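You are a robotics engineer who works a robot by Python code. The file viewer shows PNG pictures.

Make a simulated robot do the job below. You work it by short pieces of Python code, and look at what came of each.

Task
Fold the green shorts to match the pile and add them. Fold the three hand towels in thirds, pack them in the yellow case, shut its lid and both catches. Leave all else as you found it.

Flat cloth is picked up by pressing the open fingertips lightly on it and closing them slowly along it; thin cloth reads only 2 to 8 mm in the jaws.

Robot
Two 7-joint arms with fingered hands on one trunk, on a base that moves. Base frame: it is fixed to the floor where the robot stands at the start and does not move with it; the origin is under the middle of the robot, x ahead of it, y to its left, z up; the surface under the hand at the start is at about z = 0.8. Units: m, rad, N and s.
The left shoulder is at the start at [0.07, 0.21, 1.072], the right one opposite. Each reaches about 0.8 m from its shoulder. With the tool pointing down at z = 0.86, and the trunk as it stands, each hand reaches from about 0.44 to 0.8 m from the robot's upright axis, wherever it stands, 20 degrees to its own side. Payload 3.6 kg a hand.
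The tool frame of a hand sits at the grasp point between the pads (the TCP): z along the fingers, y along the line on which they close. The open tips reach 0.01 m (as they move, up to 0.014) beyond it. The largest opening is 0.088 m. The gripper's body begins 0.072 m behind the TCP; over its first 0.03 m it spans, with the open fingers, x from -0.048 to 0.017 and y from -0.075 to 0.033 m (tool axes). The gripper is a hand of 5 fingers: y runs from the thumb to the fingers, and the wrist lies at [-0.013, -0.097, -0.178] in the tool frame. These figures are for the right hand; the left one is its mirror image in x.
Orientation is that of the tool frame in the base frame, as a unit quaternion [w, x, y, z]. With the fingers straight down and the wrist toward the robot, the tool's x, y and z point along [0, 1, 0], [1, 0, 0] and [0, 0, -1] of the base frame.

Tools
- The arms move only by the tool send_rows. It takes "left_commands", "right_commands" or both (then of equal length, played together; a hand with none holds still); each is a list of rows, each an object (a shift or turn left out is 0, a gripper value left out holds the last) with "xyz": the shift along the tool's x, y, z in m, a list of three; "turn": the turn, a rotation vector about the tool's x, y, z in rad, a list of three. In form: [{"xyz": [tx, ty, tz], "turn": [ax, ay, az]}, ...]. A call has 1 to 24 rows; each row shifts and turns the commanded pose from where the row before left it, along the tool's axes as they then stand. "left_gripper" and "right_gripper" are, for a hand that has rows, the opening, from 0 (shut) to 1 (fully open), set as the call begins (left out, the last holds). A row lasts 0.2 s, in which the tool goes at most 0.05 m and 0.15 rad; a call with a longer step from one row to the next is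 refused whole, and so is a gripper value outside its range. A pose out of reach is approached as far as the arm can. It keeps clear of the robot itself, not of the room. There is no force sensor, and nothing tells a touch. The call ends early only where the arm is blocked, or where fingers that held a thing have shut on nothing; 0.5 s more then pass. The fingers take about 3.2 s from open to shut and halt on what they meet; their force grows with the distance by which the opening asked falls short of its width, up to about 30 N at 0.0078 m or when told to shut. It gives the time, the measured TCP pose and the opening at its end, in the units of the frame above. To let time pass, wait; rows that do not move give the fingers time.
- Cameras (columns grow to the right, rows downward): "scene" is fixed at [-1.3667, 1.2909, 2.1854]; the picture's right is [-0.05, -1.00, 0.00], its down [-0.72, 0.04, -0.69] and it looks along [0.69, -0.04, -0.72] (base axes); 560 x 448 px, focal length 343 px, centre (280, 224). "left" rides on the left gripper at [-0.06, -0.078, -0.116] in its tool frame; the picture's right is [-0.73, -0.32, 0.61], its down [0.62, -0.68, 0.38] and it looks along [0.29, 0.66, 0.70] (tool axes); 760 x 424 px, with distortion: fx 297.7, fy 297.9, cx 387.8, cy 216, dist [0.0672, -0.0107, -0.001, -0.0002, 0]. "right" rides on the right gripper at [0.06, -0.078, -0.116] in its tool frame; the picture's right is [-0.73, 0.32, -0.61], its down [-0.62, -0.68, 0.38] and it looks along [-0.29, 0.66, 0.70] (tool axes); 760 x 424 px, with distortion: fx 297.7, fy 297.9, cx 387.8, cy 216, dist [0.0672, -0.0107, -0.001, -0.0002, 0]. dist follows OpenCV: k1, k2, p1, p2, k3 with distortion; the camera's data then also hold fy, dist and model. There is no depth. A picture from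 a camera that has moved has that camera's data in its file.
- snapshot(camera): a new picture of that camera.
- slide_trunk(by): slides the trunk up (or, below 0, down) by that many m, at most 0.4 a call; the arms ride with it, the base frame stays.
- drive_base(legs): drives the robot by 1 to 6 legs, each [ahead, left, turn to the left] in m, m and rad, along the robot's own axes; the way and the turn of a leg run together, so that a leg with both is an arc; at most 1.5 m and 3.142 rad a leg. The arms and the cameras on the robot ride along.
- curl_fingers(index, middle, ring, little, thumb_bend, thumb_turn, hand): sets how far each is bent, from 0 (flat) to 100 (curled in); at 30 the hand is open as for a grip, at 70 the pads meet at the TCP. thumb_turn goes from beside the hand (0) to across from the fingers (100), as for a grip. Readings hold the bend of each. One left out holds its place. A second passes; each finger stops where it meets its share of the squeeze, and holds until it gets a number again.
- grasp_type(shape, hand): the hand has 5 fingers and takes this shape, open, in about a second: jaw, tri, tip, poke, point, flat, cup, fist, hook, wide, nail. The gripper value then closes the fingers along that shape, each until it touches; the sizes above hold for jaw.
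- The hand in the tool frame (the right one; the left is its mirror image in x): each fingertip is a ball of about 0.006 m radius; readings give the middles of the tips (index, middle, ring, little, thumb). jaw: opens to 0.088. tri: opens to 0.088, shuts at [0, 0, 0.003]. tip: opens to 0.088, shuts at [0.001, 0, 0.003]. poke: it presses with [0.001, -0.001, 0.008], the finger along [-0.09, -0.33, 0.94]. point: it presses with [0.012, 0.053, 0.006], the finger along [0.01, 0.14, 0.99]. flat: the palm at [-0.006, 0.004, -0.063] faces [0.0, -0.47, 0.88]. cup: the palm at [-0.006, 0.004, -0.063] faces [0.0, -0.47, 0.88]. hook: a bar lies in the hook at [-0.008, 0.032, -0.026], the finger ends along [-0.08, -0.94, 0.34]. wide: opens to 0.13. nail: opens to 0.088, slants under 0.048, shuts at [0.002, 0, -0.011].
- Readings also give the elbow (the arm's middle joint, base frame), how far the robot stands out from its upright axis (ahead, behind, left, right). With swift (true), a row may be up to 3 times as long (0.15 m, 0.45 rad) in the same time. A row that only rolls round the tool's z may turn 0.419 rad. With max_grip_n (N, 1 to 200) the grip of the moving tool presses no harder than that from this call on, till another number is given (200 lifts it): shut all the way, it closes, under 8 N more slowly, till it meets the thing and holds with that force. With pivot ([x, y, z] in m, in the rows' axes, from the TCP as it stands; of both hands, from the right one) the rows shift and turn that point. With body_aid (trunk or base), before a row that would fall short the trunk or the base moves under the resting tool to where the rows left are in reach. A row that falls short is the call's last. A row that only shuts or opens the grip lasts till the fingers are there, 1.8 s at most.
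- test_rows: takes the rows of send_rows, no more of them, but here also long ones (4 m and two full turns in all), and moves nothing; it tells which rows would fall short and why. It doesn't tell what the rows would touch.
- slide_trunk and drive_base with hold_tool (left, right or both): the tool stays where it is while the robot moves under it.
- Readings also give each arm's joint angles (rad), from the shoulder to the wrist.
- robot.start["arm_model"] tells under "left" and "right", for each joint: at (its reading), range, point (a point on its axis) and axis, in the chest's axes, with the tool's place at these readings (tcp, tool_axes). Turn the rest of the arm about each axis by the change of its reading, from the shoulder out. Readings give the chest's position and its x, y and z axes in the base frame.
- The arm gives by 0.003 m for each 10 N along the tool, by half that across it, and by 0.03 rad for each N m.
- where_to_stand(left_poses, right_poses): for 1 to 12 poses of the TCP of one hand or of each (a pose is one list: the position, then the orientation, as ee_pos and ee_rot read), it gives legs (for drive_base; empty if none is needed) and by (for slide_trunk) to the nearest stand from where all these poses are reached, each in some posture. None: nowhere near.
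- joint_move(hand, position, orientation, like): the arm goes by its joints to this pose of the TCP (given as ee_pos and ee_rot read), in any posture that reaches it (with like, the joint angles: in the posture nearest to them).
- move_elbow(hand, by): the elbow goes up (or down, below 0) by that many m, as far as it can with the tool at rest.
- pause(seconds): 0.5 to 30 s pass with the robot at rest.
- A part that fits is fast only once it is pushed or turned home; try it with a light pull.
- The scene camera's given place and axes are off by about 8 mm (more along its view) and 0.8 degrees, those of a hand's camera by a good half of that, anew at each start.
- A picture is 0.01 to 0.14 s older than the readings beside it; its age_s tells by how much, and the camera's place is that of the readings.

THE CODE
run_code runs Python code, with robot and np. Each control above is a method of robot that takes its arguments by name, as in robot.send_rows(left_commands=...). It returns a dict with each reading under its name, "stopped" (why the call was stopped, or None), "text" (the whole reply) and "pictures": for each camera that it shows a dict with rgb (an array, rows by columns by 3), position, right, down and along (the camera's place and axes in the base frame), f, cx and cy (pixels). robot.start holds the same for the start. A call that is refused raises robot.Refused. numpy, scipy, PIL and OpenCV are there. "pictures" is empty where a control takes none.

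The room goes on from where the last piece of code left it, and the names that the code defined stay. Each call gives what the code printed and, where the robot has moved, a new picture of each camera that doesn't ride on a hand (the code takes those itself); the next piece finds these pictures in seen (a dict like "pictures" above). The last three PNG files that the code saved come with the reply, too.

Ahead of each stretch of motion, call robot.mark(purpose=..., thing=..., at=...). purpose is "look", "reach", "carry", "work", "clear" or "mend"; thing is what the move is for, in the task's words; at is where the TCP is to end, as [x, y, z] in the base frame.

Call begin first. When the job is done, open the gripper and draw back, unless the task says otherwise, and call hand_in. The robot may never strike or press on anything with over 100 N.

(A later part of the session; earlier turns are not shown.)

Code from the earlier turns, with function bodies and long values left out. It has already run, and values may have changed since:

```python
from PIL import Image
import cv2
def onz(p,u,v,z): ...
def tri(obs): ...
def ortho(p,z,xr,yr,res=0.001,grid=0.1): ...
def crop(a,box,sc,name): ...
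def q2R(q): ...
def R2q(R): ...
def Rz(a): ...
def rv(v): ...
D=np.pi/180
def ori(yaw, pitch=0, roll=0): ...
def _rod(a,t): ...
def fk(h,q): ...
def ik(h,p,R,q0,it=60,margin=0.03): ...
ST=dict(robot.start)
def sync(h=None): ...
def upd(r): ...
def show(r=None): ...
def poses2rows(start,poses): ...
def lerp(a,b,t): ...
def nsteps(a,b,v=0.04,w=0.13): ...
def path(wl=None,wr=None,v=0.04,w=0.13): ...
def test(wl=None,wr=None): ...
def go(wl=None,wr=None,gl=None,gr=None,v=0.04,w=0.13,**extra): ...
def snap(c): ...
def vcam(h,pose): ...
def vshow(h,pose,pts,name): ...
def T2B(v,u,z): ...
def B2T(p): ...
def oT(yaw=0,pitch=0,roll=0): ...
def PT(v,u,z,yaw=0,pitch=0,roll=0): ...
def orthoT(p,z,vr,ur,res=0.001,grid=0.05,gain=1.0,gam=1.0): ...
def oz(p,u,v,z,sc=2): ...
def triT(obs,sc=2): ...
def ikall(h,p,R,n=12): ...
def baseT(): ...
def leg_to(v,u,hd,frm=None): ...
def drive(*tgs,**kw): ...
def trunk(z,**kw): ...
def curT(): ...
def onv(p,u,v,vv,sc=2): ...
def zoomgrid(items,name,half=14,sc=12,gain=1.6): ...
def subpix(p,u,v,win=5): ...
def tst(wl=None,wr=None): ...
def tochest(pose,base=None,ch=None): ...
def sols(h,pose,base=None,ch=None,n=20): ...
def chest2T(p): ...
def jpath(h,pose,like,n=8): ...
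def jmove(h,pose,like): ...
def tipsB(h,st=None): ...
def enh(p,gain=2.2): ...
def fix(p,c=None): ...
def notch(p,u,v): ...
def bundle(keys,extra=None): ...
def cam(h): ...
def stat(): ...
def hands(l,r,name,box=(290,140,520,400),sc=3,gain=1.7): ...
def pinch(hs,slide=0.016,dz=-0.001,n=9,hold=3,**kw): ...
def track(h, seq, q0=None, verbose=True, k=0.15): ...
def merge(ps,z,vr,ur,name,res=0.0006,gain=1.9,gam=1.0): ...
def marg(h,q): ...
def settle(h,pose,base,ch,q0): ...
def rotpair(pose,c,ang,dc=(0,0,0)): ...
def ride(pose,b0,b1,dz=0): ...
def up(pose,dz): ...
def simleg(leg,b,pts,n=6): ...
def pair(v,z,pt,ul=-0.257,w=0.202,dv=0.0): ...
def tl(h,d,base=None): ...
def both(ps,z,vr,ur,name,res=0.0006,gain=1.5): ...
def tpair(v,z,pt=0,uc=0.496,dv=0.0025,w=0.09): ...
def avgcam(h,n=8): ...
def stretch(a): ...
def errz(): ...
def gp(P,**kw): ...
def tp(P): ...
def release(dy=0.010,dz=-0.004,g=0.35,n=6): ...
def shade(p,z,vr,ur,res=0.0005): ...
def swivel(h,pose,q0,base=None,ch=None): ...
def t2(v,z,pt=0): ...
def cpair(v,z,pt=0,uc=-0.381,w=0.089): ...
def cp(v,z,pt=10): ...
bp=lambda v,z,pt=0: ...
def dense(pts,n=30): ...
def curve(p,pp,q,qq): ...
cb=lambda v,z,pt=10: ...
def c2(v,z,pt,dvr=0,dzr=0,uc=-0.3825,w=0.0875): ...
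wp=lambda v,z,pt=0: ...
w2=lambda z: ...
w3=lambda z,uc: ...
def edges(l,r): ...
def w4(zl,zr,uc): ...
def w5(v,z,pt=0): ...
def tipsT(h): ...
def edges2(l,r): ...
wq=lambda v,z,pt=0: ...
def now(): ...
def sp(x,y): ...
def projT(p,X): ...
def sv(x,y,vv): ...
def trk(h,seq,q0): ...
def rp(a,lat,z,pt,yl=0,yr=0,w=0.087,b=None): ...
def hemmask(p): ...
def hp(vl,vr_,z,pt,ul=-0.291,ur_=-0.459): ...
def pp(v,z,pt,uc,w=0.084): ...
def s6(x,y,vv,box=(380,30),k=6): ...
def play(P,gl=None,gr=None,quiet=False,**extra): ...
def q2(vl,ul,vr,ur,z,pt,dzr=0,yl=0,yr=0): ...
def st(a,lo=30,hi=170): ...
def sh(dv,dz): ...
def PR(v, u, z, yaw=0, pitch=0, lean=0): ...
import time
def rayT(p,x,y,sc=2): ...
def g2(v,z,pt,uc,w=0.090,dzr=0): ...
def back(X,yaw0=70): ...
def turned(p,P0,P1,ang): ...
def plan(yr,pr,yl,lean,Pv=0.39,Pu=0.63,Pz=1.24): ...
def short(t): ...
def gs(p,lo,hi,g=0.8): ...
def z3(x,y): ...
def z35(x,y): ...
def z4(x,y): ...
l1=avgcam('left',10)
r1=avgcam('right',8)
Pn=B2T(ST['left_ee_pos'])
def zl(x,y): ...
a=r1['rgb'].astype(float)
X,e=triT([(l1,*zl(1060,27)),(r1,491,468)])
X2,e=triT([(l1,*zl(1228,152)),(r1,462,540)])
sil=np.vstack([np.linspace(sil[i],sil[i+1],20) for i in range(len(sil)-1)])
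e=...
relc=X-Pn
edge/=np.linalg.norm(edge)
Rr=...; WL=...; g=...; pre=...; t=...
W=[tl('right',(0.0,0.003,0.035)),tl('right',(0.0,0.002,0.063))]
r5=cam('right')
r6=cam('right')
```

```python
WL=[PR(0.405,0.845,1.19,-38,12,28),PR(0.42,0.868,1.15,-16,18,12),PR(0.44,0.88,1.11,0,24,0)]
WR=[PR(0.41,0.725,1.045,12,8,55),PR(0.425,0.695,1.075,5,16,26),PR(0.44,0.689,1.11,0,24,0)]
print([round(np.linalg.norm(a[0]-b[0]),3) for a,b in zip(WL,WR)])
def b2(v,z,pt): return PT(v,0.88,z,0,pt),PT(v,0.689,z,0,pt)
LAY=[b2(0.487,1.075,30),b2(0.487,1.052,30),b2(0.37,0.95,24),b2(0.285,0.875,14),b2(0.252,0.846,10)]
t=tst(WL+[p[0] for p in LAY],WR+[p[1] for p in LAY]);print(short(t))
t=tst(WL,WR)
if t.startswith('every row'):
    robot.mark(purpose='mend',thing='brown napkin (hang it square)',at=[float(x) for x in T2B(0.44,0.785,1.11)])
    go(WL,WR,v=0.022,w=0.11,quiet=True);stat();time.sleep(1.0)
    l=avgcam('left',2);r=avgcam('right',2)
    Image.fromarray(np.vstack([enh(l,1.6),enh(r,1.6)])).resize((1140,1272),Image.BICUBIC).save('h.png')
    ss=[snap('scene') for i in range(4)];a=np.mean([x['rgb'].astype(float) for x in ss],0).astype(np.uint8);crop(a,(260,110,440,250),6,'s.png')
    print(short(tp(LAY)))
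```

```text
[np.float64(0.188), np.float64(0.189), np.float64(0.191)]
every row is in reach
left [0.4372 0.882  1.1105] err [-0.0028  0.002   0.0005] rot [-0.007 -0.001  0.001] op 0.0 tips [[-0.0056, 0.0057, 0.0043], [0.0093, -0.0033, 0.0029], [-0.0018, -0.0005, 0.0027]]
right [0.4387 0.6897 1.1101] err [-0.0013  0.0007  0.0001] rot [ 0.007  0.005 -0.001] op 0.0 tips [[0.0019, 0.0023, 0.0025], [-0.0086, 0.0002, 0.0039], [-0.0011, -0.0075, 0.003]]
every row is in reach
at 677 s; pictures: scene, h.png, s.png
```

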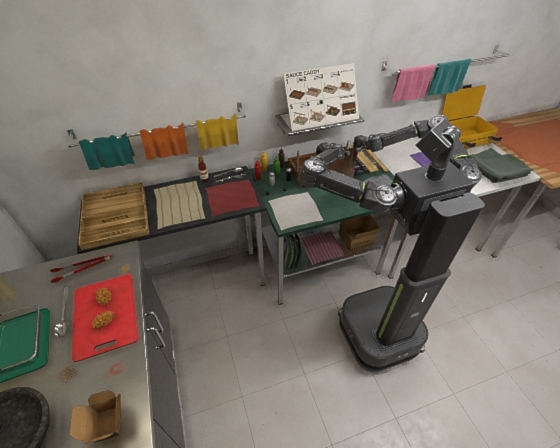

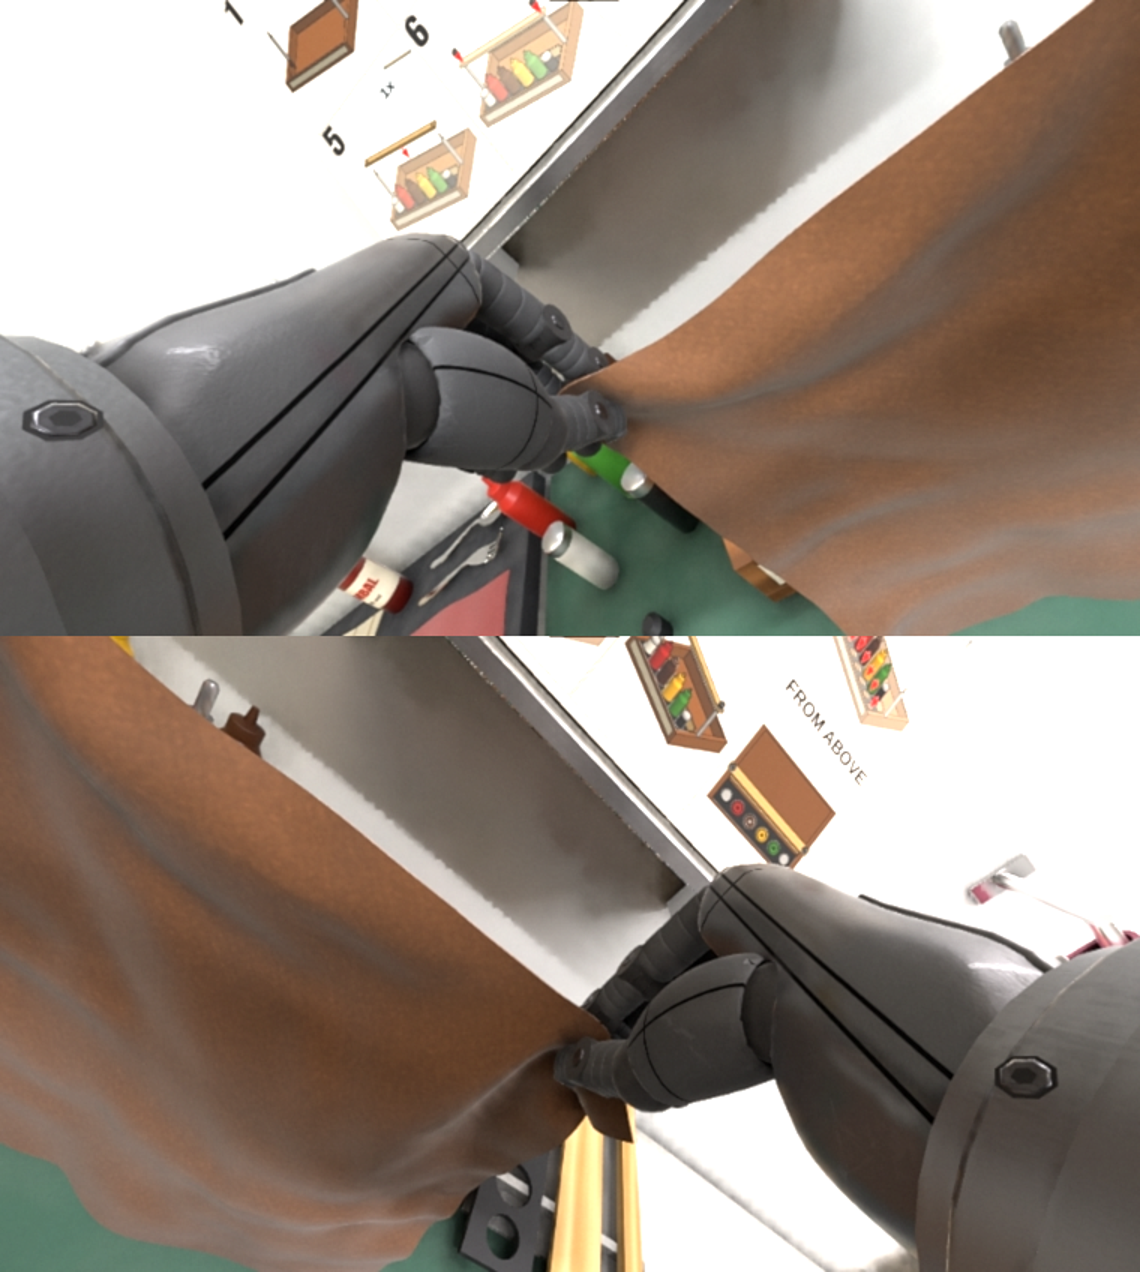

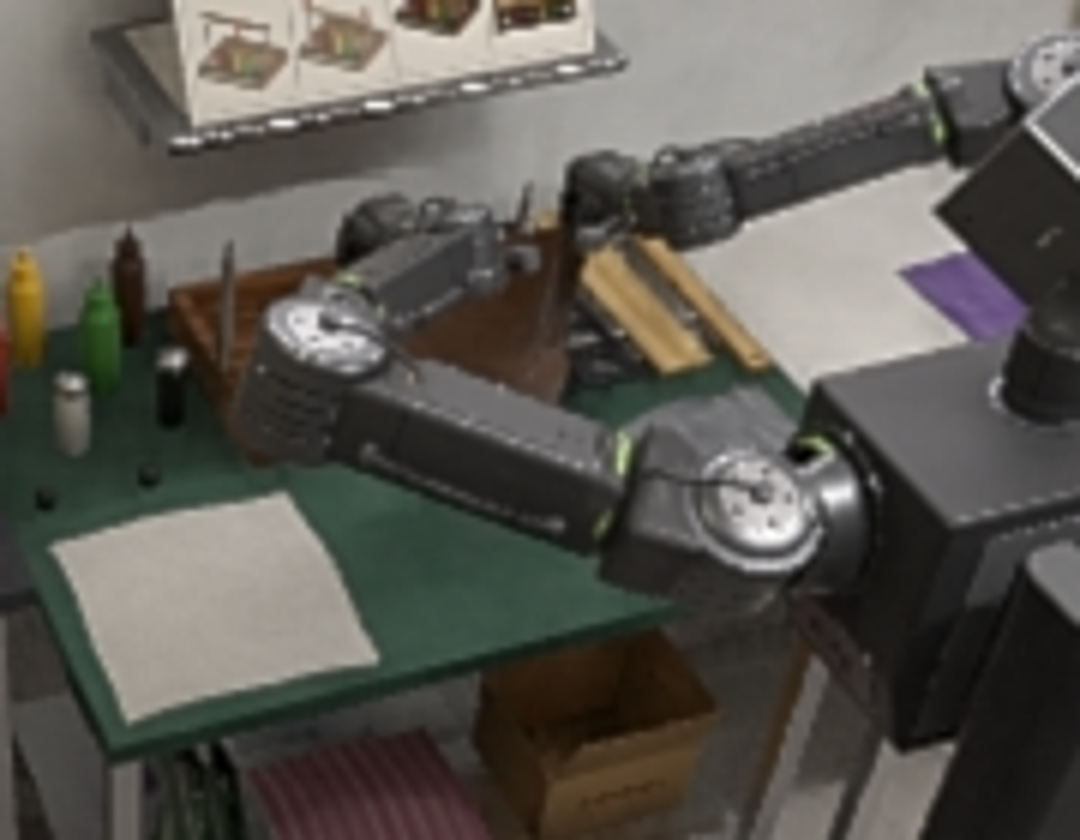

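```python
print(stat())
print(short(tp(LAY)) if True else '')
```

```text
left [0.4372 0.882  1.1105] err [-0.0028  0.002   0.0005] rot [-0.007 -0.001  0.001] op 0.0 tips [[-0.0056, 0.0057, 0.0043], [0.0093, -0.0033, 0.0029], [-0.0018, -0.0005, 0.0027]]
right [0.4387 0.6897 1.1101] err [-0.0013  0.0007  0.0001] rot [ 0.007  0.005 -0.001] op 0.0 tips [[0.0019, 0.0023, 0.0025], [-0.0086, 0.0002, 0.0039], [-0.0011, -0.0075, 0.003]]
None
every row is in reach
at 677 s; pictures: scene
```

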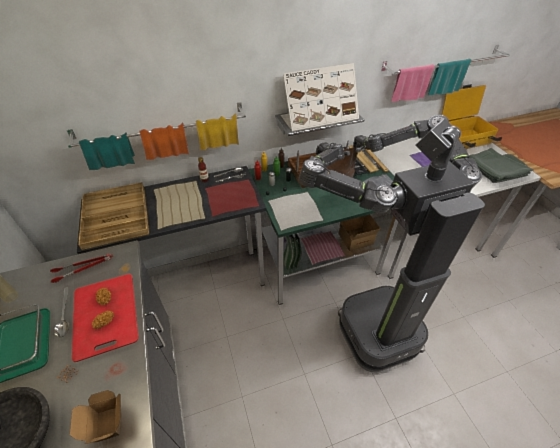

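```python
robot.mark(purpose='mend',thing='brown napkin (taken by mistake), lay back flat on its place',at=[float(x) for x in LAY[-1][0][0]])
r=gp(LAY,v=[0.03,0.02,0.025,0.022,0.014])
stat()
l=cam('left');rr=cam('right')
Image.fromarray(np.hstack([enh(l,1.5),enh(rr,1.5)])).save('a.png')
both([l,rr],0.822,(0.15,0.56),(0.58,0.98),'b.png',res=0.0007)
```

```text
left [0.2502 0.882  0.8464] err [-0.0018  0.002   0.0004] rot [-0.002 -0.001 -0.   ] op 0.0 tips [[-0.0054, 0.0058, 0.0039], [0.0091, -0.0022, 0.0034], [-0.0021, -0.0004, 0.0015]]
right [0.25   0.6912 0.8471] err [-0.002   0.0022  0.0011] rot [0.004 0.001 0.002] op 0.0 tips [[0.0019, 0.0023, 0.0025], [-0.0086, 0.0002, 0.0039], [-0.0011, -0.0075, 0.003]]
at 682 s; pictures: scene, a.png, b.png
```

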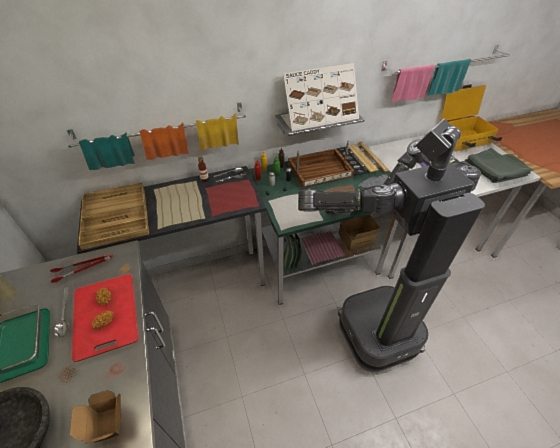

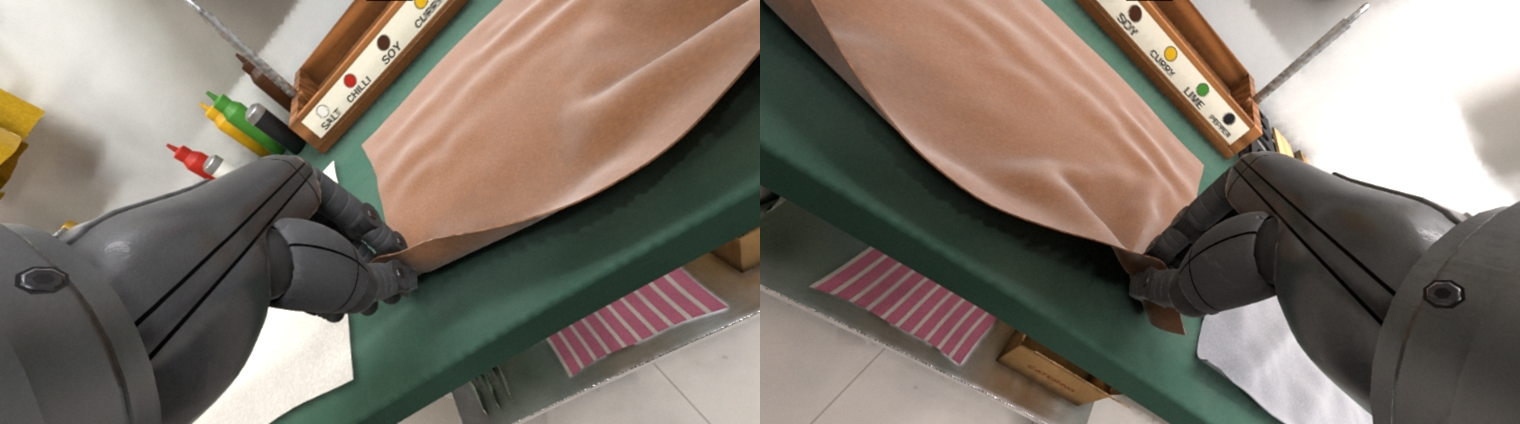

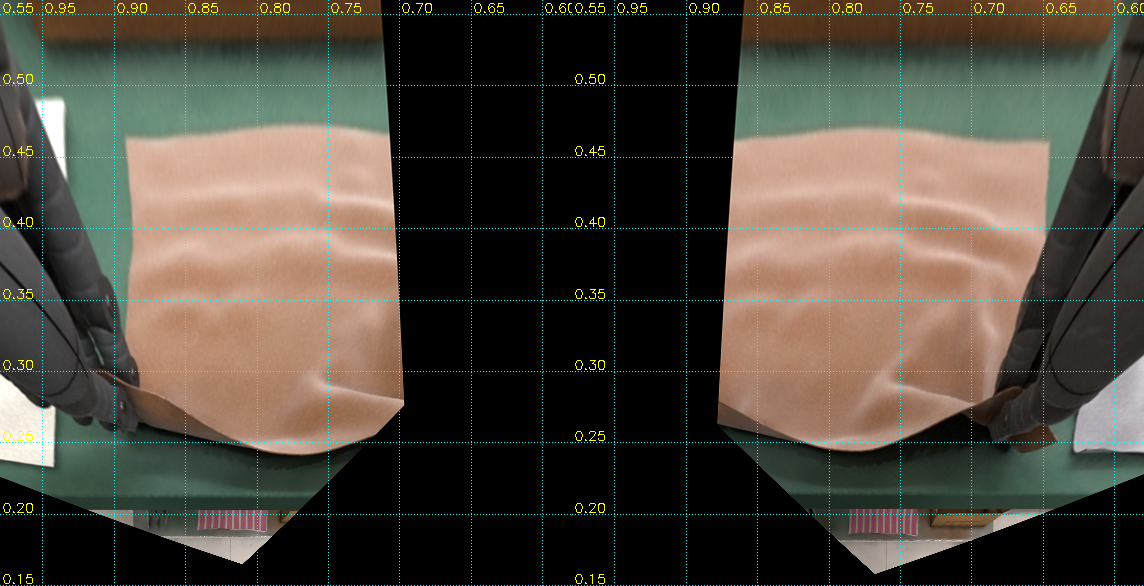

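```python
robot.mark(purpose='clear',thing='brown napkin, let go',at=[float(x) for x in b2(0.225,0.93,10)[0][0]])
P1=[b2(0.243,0.843,10)]
P2=[b2(0.226,0.845,10)]
P3=[b2(0.215,0.93,12)]
print(short(tp(P1+P2+P3)))
gp(P1,v=0.008)
gp(P2,v=0.003,gl=0.4,gr=0.4)
stat()
l=cam('left');rr=cam('right')
Image.fromarray(np.hstack([enh(l,1.5),enh(rr,1.5)])).save('a.png')
```

```text
every row is in reach
left [0.2239 0.8822 0.8446] err [-0.0021  0.0022 -0.0004] rot [ 0.    -0.001 -0.   ] op 0.0358 tips [[-0.0052, 0.0232, 0.0036], [0.0094, 0.0243, 0.0029], [-0.0009, -0.0246, 0.002]]
right [0.2238 0.6911 0.8456] err [-0.0022  0.0021  0.0006] rot [0.004 0.001 0.002] op 0.0349 tips [[0.0059, 0.0247, 0.0047], [-0.0094, 0.0238, 0.0026], [0.0001, -0.0243, 0.0031]]
at 685 s; pictures: scene, a.png
```

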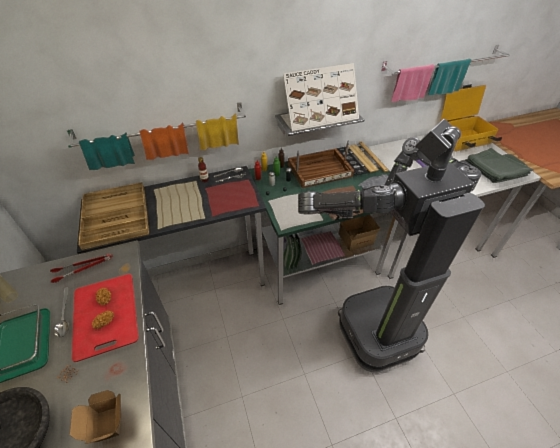

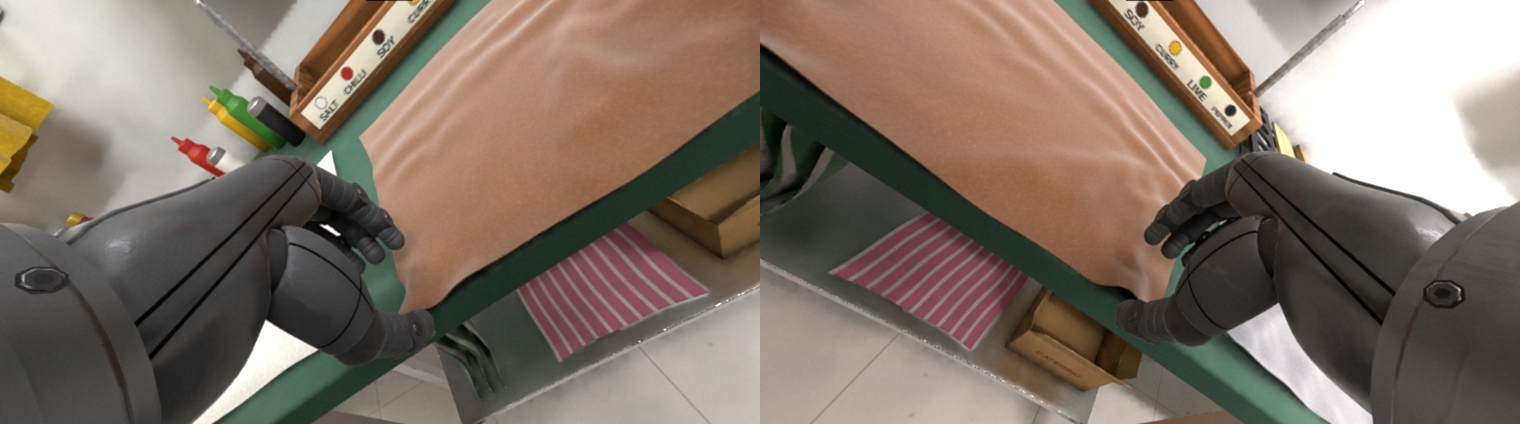

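```python
gp([b2(0.24,0.97,10)],v=0.035)
l=cam('left');rr=cam('right')
Image.fromarray(np.hstack([enh(l,1.5),enh(rr,1.5)])).save('a.png')
both([l,rr],0.822,(0.15,0.56),(0.58,0.98),'b.png',res=0.0007)
```

```text
at 687 s; pictures: scene, a.png, b.png
```

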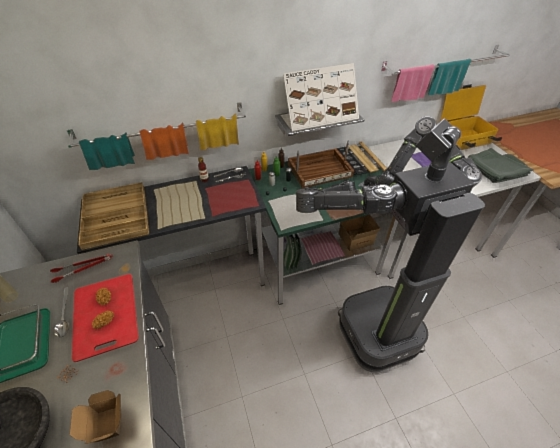

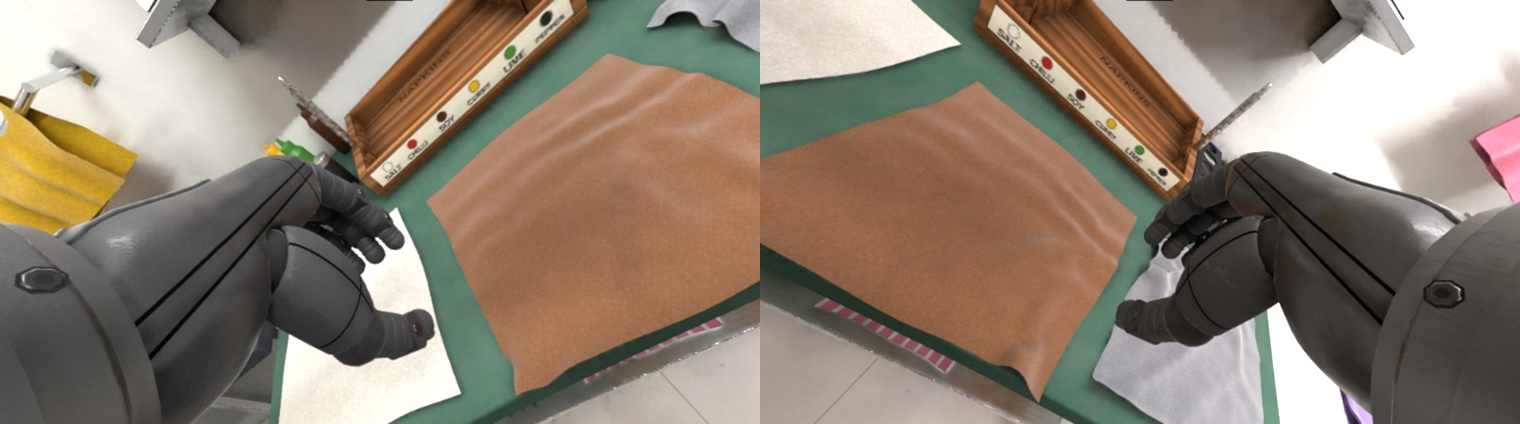

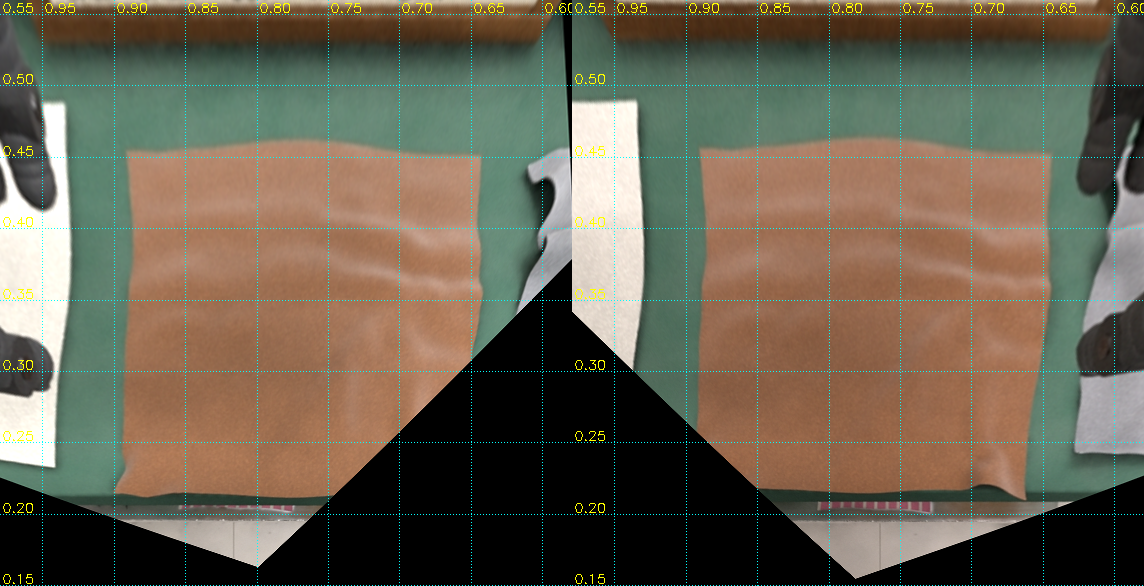

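```python
l=avgcam('left',3);rr=avgcam('right',3)
both([l,rr],0.822,(0.20,0.60),(0.35,0.72),'b.png',res=0.0006)
A=Image.fromarray(enh(l,1.6)).crop((600,0,760,120)).resize((800,600),Image.BICUBIC)
B=Image.fromarray(enh(rr,1.6)).crop((320,200,520,424)).resize((536,600),Image.BICUBIC)
Image.fromarray(np.hstack([np.array(A),np.array(B)])).save('a.png')
print(baseT(), ST['left_joint_angles'] if 'left_joint_angles' in ST else [k for k in ST])
```

```text
[-0.17522076  0.66065338 -0.25932265] ['stopped', 'text', 'time', 'left_ee_pos', 'left_ee_rot', 'left_opening', 'left_shape', 'left_bend', 'left_fingertips', 'left_joint angles', 'left_elbow', 'right_ee_pos', 'right_ee_rot', 'right_opening', 'right_shape', 'right_bend', 'right_fingertips', 'right_joint angles', 'right_elbow', 'trunk travel left (down, up)', 'robot x, y, heading', 'stands out', 'chest position', 'chest axes', 'pictures', 'arm_model', "right joints allow a turn about the tool's z of", "left joints allow a turn about the tool's z of", 'right hand out of reach, approached as far as the arm can', 'stopped in row 6 (left hand)', 'stopped in row 3 (right hand)', 'stopped in row 1 (left hand)', 'stopped in row 4 (left hand)', 'left hand out of reach, approached as far as the arm can', 'stopped in row 7 (left hand)']
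at 687 s; pictures: b.png, a.png
```

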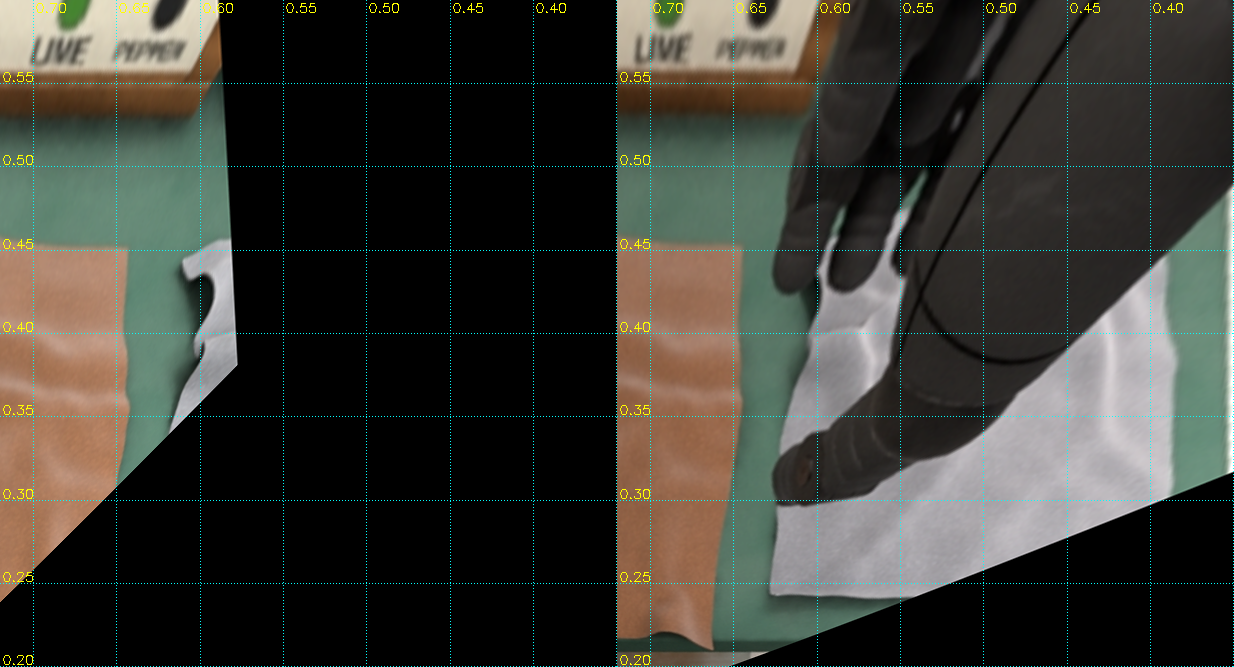

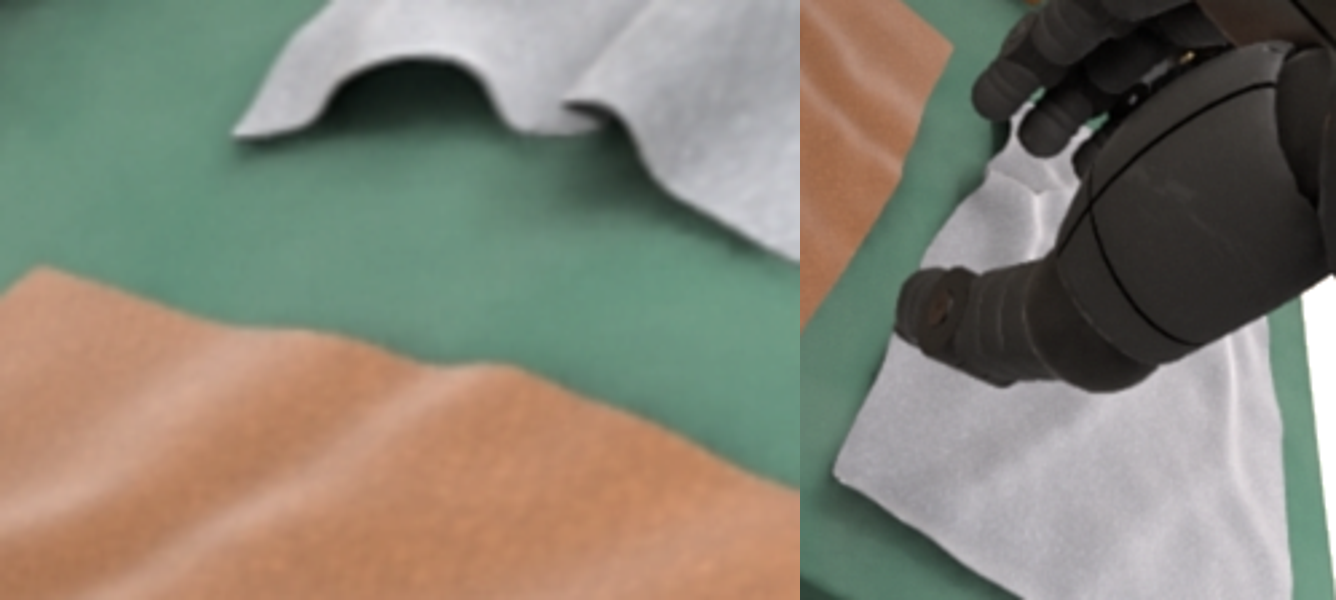

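```python
WR=[PT(0.39,0.61,0.90,0,-3),PT(0.421,0.593,0.85,0,-8),PT(0.421,0.593,0.8325,0,-8),PT(0.46,0.603,0.8325,0,-8),PT(0.45,0.603,0.90,0,-3)]
print(short(tst(None,WR)))
```

```text
every row is in reach
at 687 s; pictures: scene
```

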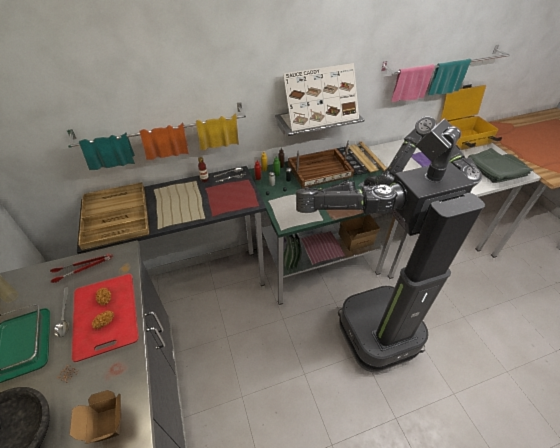

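```python
robot.mark(purpose='mend',thing='grey napkin, smooth its far corner',at=[float(x) for x in WR[3][0]])
go(None,WR[:2],v=[0.04,0.025],quiet=True)
stat();print(tipsT('right'))
rr=cam('right')
Image.fromarray(enh(rr,1.6)).resize((1520,848),Image.BICUBIC).save('a.png')
both([rr],0.822,(0.33,0.56),(0.52,0.72),'b.png',res=0.0004)
```

```text
left [0.2377 0.8817 0.9698] err [-0.0023  0.0017 -0.0002] rot [ 0.    -0.001 -0.   ] op 0.0358 tips [[-0.0052, 0.0232, 0.0036], [0.0094, 0.0243, 0.0029], [-0.0009, -0.0246, 0.002]]
right [0.4196 0.5948 0.8493] err [-0.0014  0.0018 -0.0007] rot [-0.     0.005  0.003] op 0.0349 tips [[0.0059, 0.0247, 0.0047], [-0.0094, 0.0238, 0.0026], [0.0001, -0.0243, 0.0031]]
[[0.44344146 0.60064854 0.83524047]
 [0.44278858 0.58534107 0.83737711]
 [0.44373541 0.57092543 0.84010159]
 [0.4467605  0.55826568 0.85112654]
 [0.39511884 0.59497965 0.84360634]]
at 689 s; pictures: scene, a.png, b.png
```

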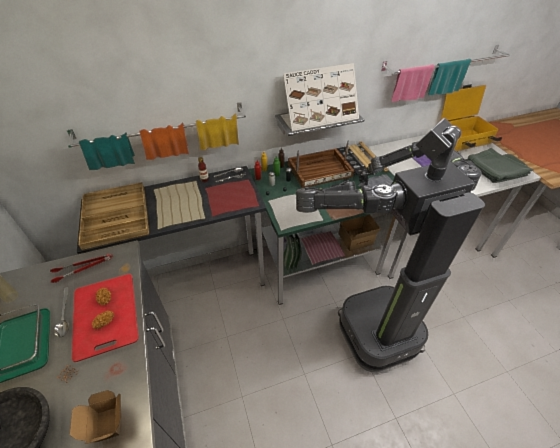

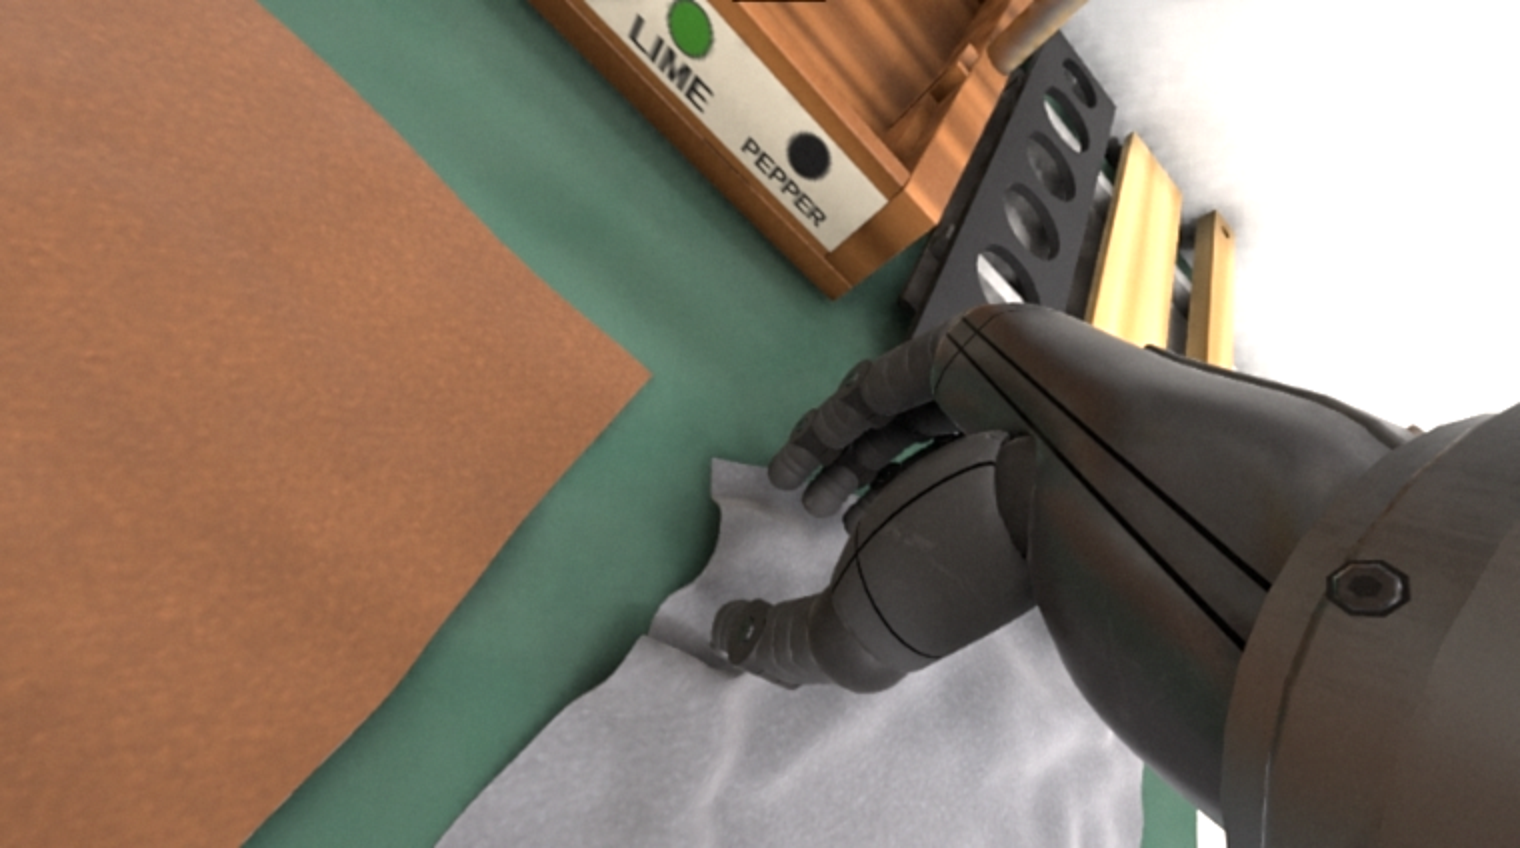

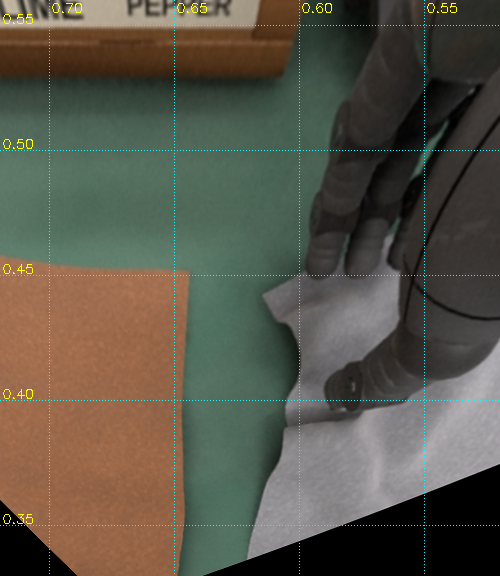

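```python
go(None,[PT(0.420,0.593,0.8332,0,-8)],v=0.008,quiet=True)
stat()
go(None,[PT(0.457,0.603,0.8332,0,-8)],v=0.009,quiet=True)
stat()
rr=cam('right')
Image.fromarray(enh(rr,1.6)).resize((1520,848),Image.BICUBIC).save('a.png')
both([rr],0.822,(0.33,0.56),(0.52,0.72),'b.png',res=0.0004)
```

```text
left [0.2374 0.8819 0.9698] err [-0.0026  0.0019 -0.0002] rot [ 0.    -0.001 -0.   ] op 0.0358 tips [[-0.0052, 0.0232, 0.0036], [0.0094, 0.0243, 0.0029], [-0.0009, -0.0246, 0.002]]
right [0.4188 0.5954 0.8339] err [-0.0012  0.0024  0.0007] rot [-0.002  0.006  0.003] op 0.0349 tips [[0.0059, 0.0247, 0.0047], [-0.0094, 0.0238, 0.0026], [0.0001, -0.0243, 0.0031]]
left [0.2371 0.8816 0.97  ] err [-0.0029  0.0016  0.    ] rot [ 0.    -0.001 -0.   ] op 0.0358 tips [[-0.0052, 0.0232, 0.0036], [0.0094, 0.0243, 0.0029], [-0.0009, -0.0246, 0.002]]
right [0.4546 0.6053 0.8336] err [-0.0024  0.0023  0.0004] rot [0.003 0.005 0.   ] op 0.0346 tips [[0.0052, 0.0215, 0.0029], [-0.0091, 0.0231, 0.0032], [0.0001, -0.0243, 0.0031]]
at 692 s; pictures: scene, a.png, b.png
```

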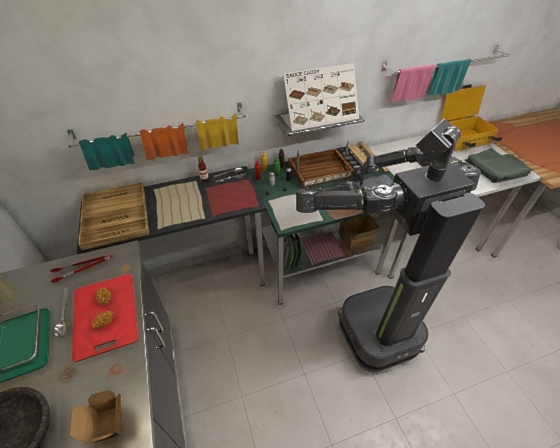

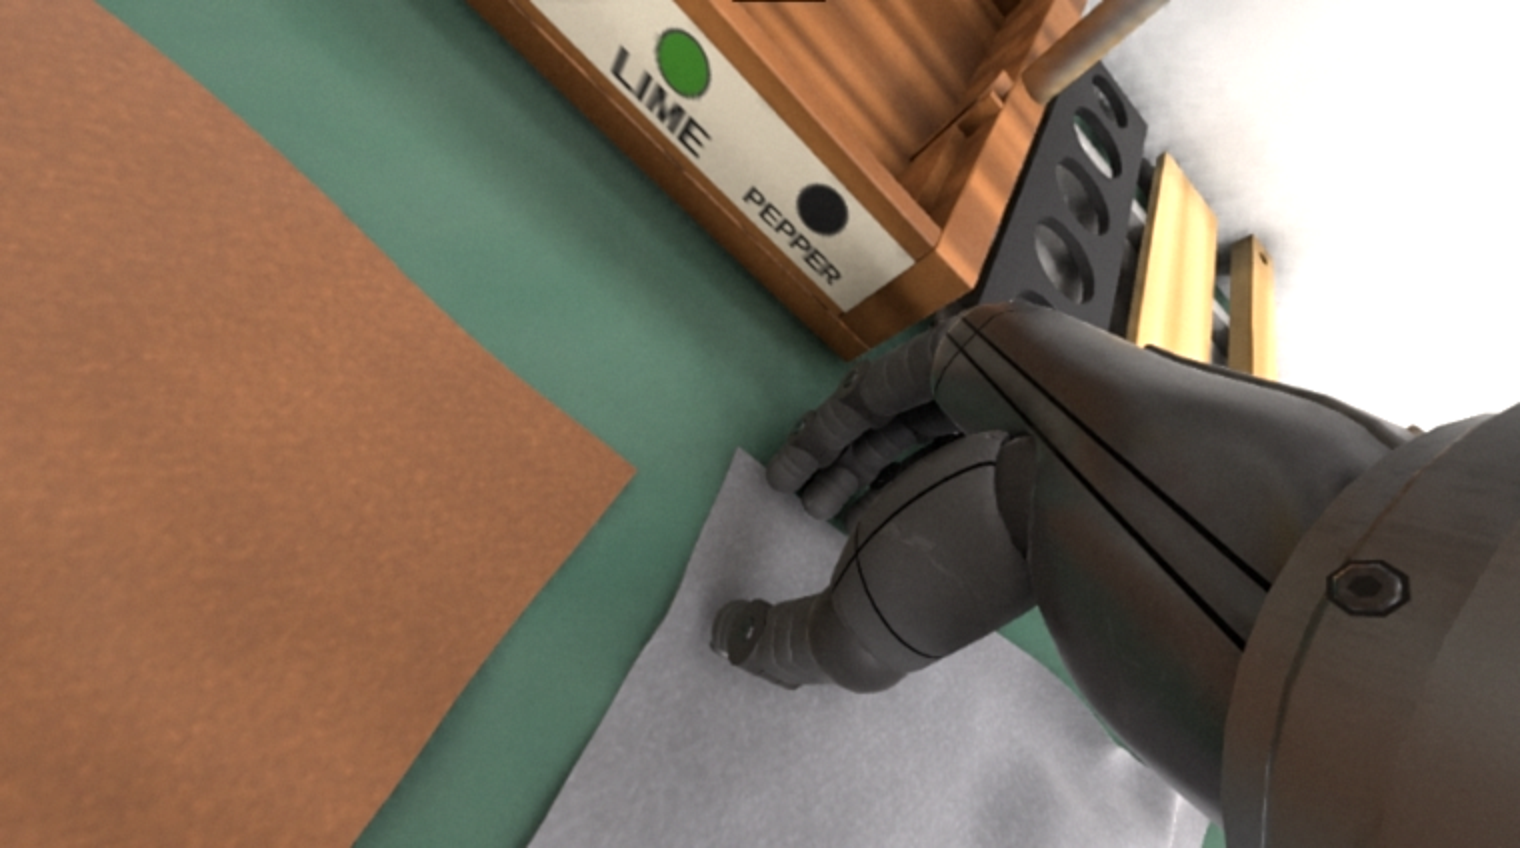

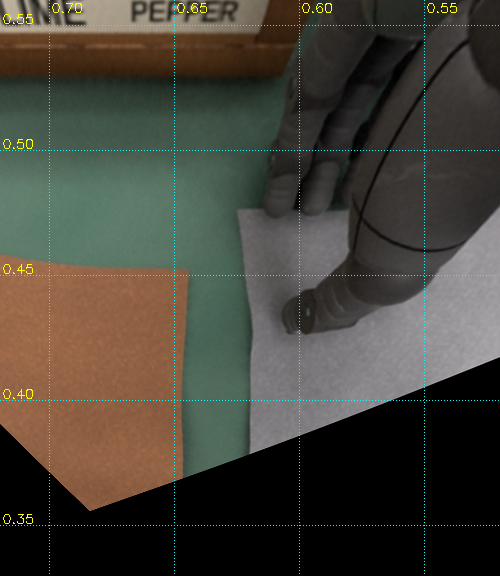

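```python
b=baseT()
A=(PT(0.27,0.85,0.975,0,8),PT(0.447,0.603,0.89,0,-3))
B=rp(0.50,0,0.98,4,w=0.084)
print(short(tp([A,B])))
robot.mark(purpose='clear',thing='grey napkin',at=[float(x) for x in B[1][0]])
gp([A,B],v=0.035,gl=0.45,gr=0.45)
robot.mark(purpose='reach',thing='purple hand towel, its fold',at=[float(x) for x in pp(0.41,0.812,2,-0.016)[0][0]])
drive((-0.14,-0.016,0))
print(baseT());stat()
l=avgcam('left',2);rr=avgcam('right',2)
Image.fromarray(np.hstack([enh(l,1.3),enh(rr,1.3)])).save('a.png')
both([l,rr],0.808,(0.33,0.70),(-0.20,0.17),'b.png',res=0.0006,gain=1.3)
```

```text
every row is in reach
legs [[ 0.037 -0.677  0.005]] now [-0.1418 -0.0197  0.1417] None
[-0.14182691 -0.01971545  0.14174781]
left [0.3575 0.0737 0.98  ] err [0. 0. 0.] rot [0. 0. 0.] op 0.0381 tips [[-0.0051, 0.0245, 0.0037], [0.0097, 0.0267, 0.0042], [-0.0001, -0.026, 0.0017]]
right [ 0.3591 -0.0955  0.9796] err [0. 0. 0.] rot [0. 0. 0.] op 0.0387 tips [[0.0051, 0.0259, 0.0041], [-0.0096, 0.0259, 0.0034], [0.0001, -0.0258, 0.0029]]
at 699 s; pictures: scene, a.png, b.png
```

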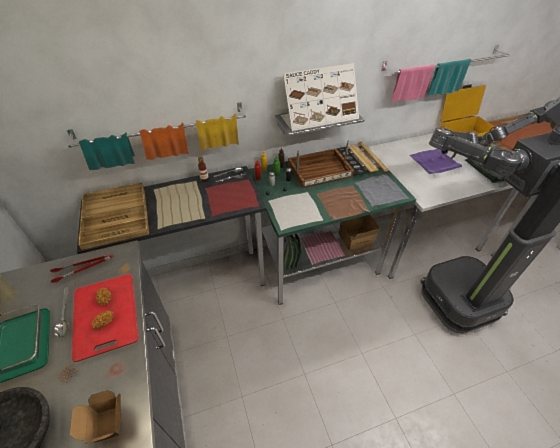

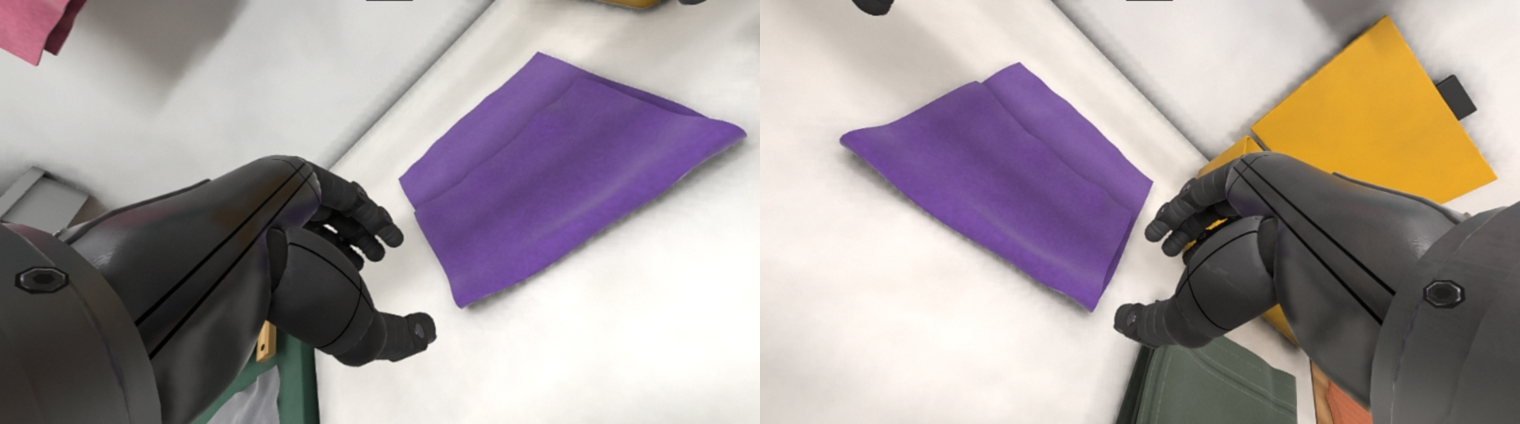

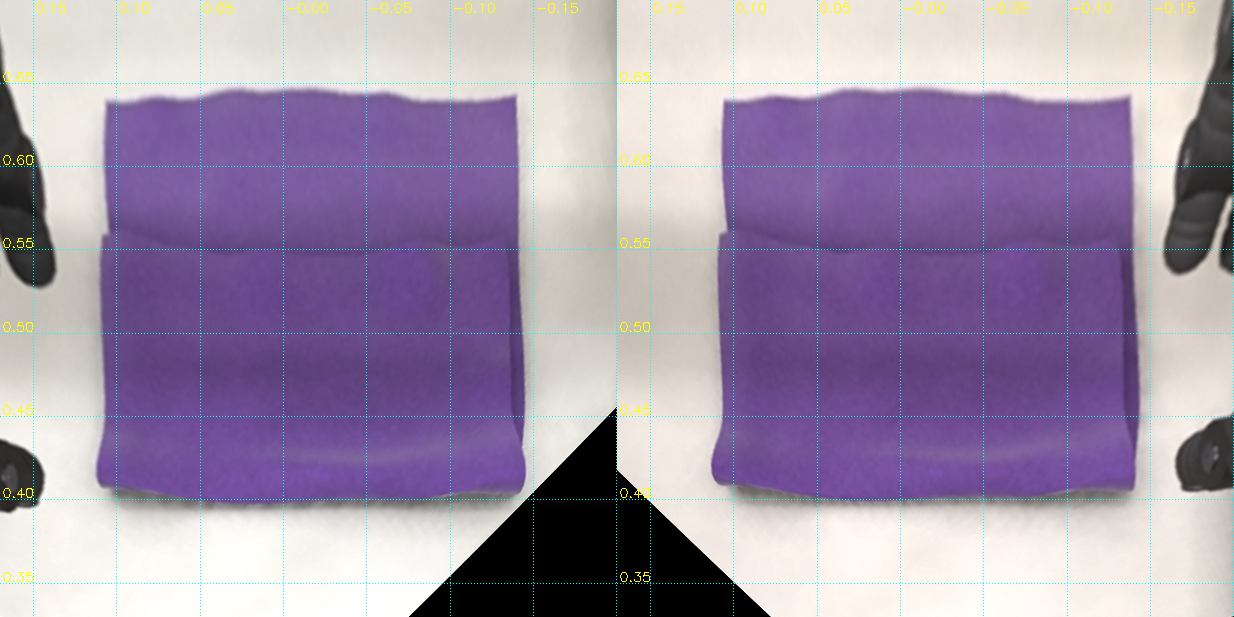

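```python
UC=-0.016
P=[pp(0.41,0.87,4,UC-0.002),pp(0.4165,0.826,4,UC-0.002)]
print(short(tp(P)))
gp(P,v=[0.035,0.02])
stat();print(tipsT('left'),tipsT('right'))
l=cam('left');rr=cam('right')
hands(l,rr,'a.png',gain=1.3)
both([l,rr],0.812,(0.35,0.58),(-0.18,0.15),'b.png',res=0.0005,gain=1.3)
```

```text
every row is in reach
left [0.4164 0.0653 0.8259] err [-0.0001 -0.0007 -0.0001] rot [-0.001  0.003  0.002] op 0.0381 tips [[-0.0051, 0.0245, 0.0037], [0.0097, 0.0267, 0.0042], [-0.0001, -0.026, 0.0017]]
right [ 0.4166 -0.103   0.8256] err [ 0.0001 -0.001  -0.0004] rot [ 0.001  0.002 -0.002] op 0.0387 tips [[0.0051, 0.0259, 0.0041], [-0.0096, 0.0259, 0.0034], [0.0001, -0.0258, 0.0029]]
[[0.44108245 0.06015013 0.81791482]
 [0.44334501 0.07494621 0.81762028]
 [0.44118367 0.0881374  0.82172044]
 [0.44365786 0.10049573 0.83256064]
 [0.39057805 0.06526744 0.8163757 ]] [[ 0.44274075 -0.0978252   0.81730078]
 [ 0.4427239  -0.11252663  0.81796995]
 [ 0.44264051 -0.12663296  0.82104149]
 [ 0.44301641 -0.13815668  0.83337205]
 [ 0.39109135 -0.10293041  0.814933  ]]
at 700 s; pictures: scene, a.png, b.png
```

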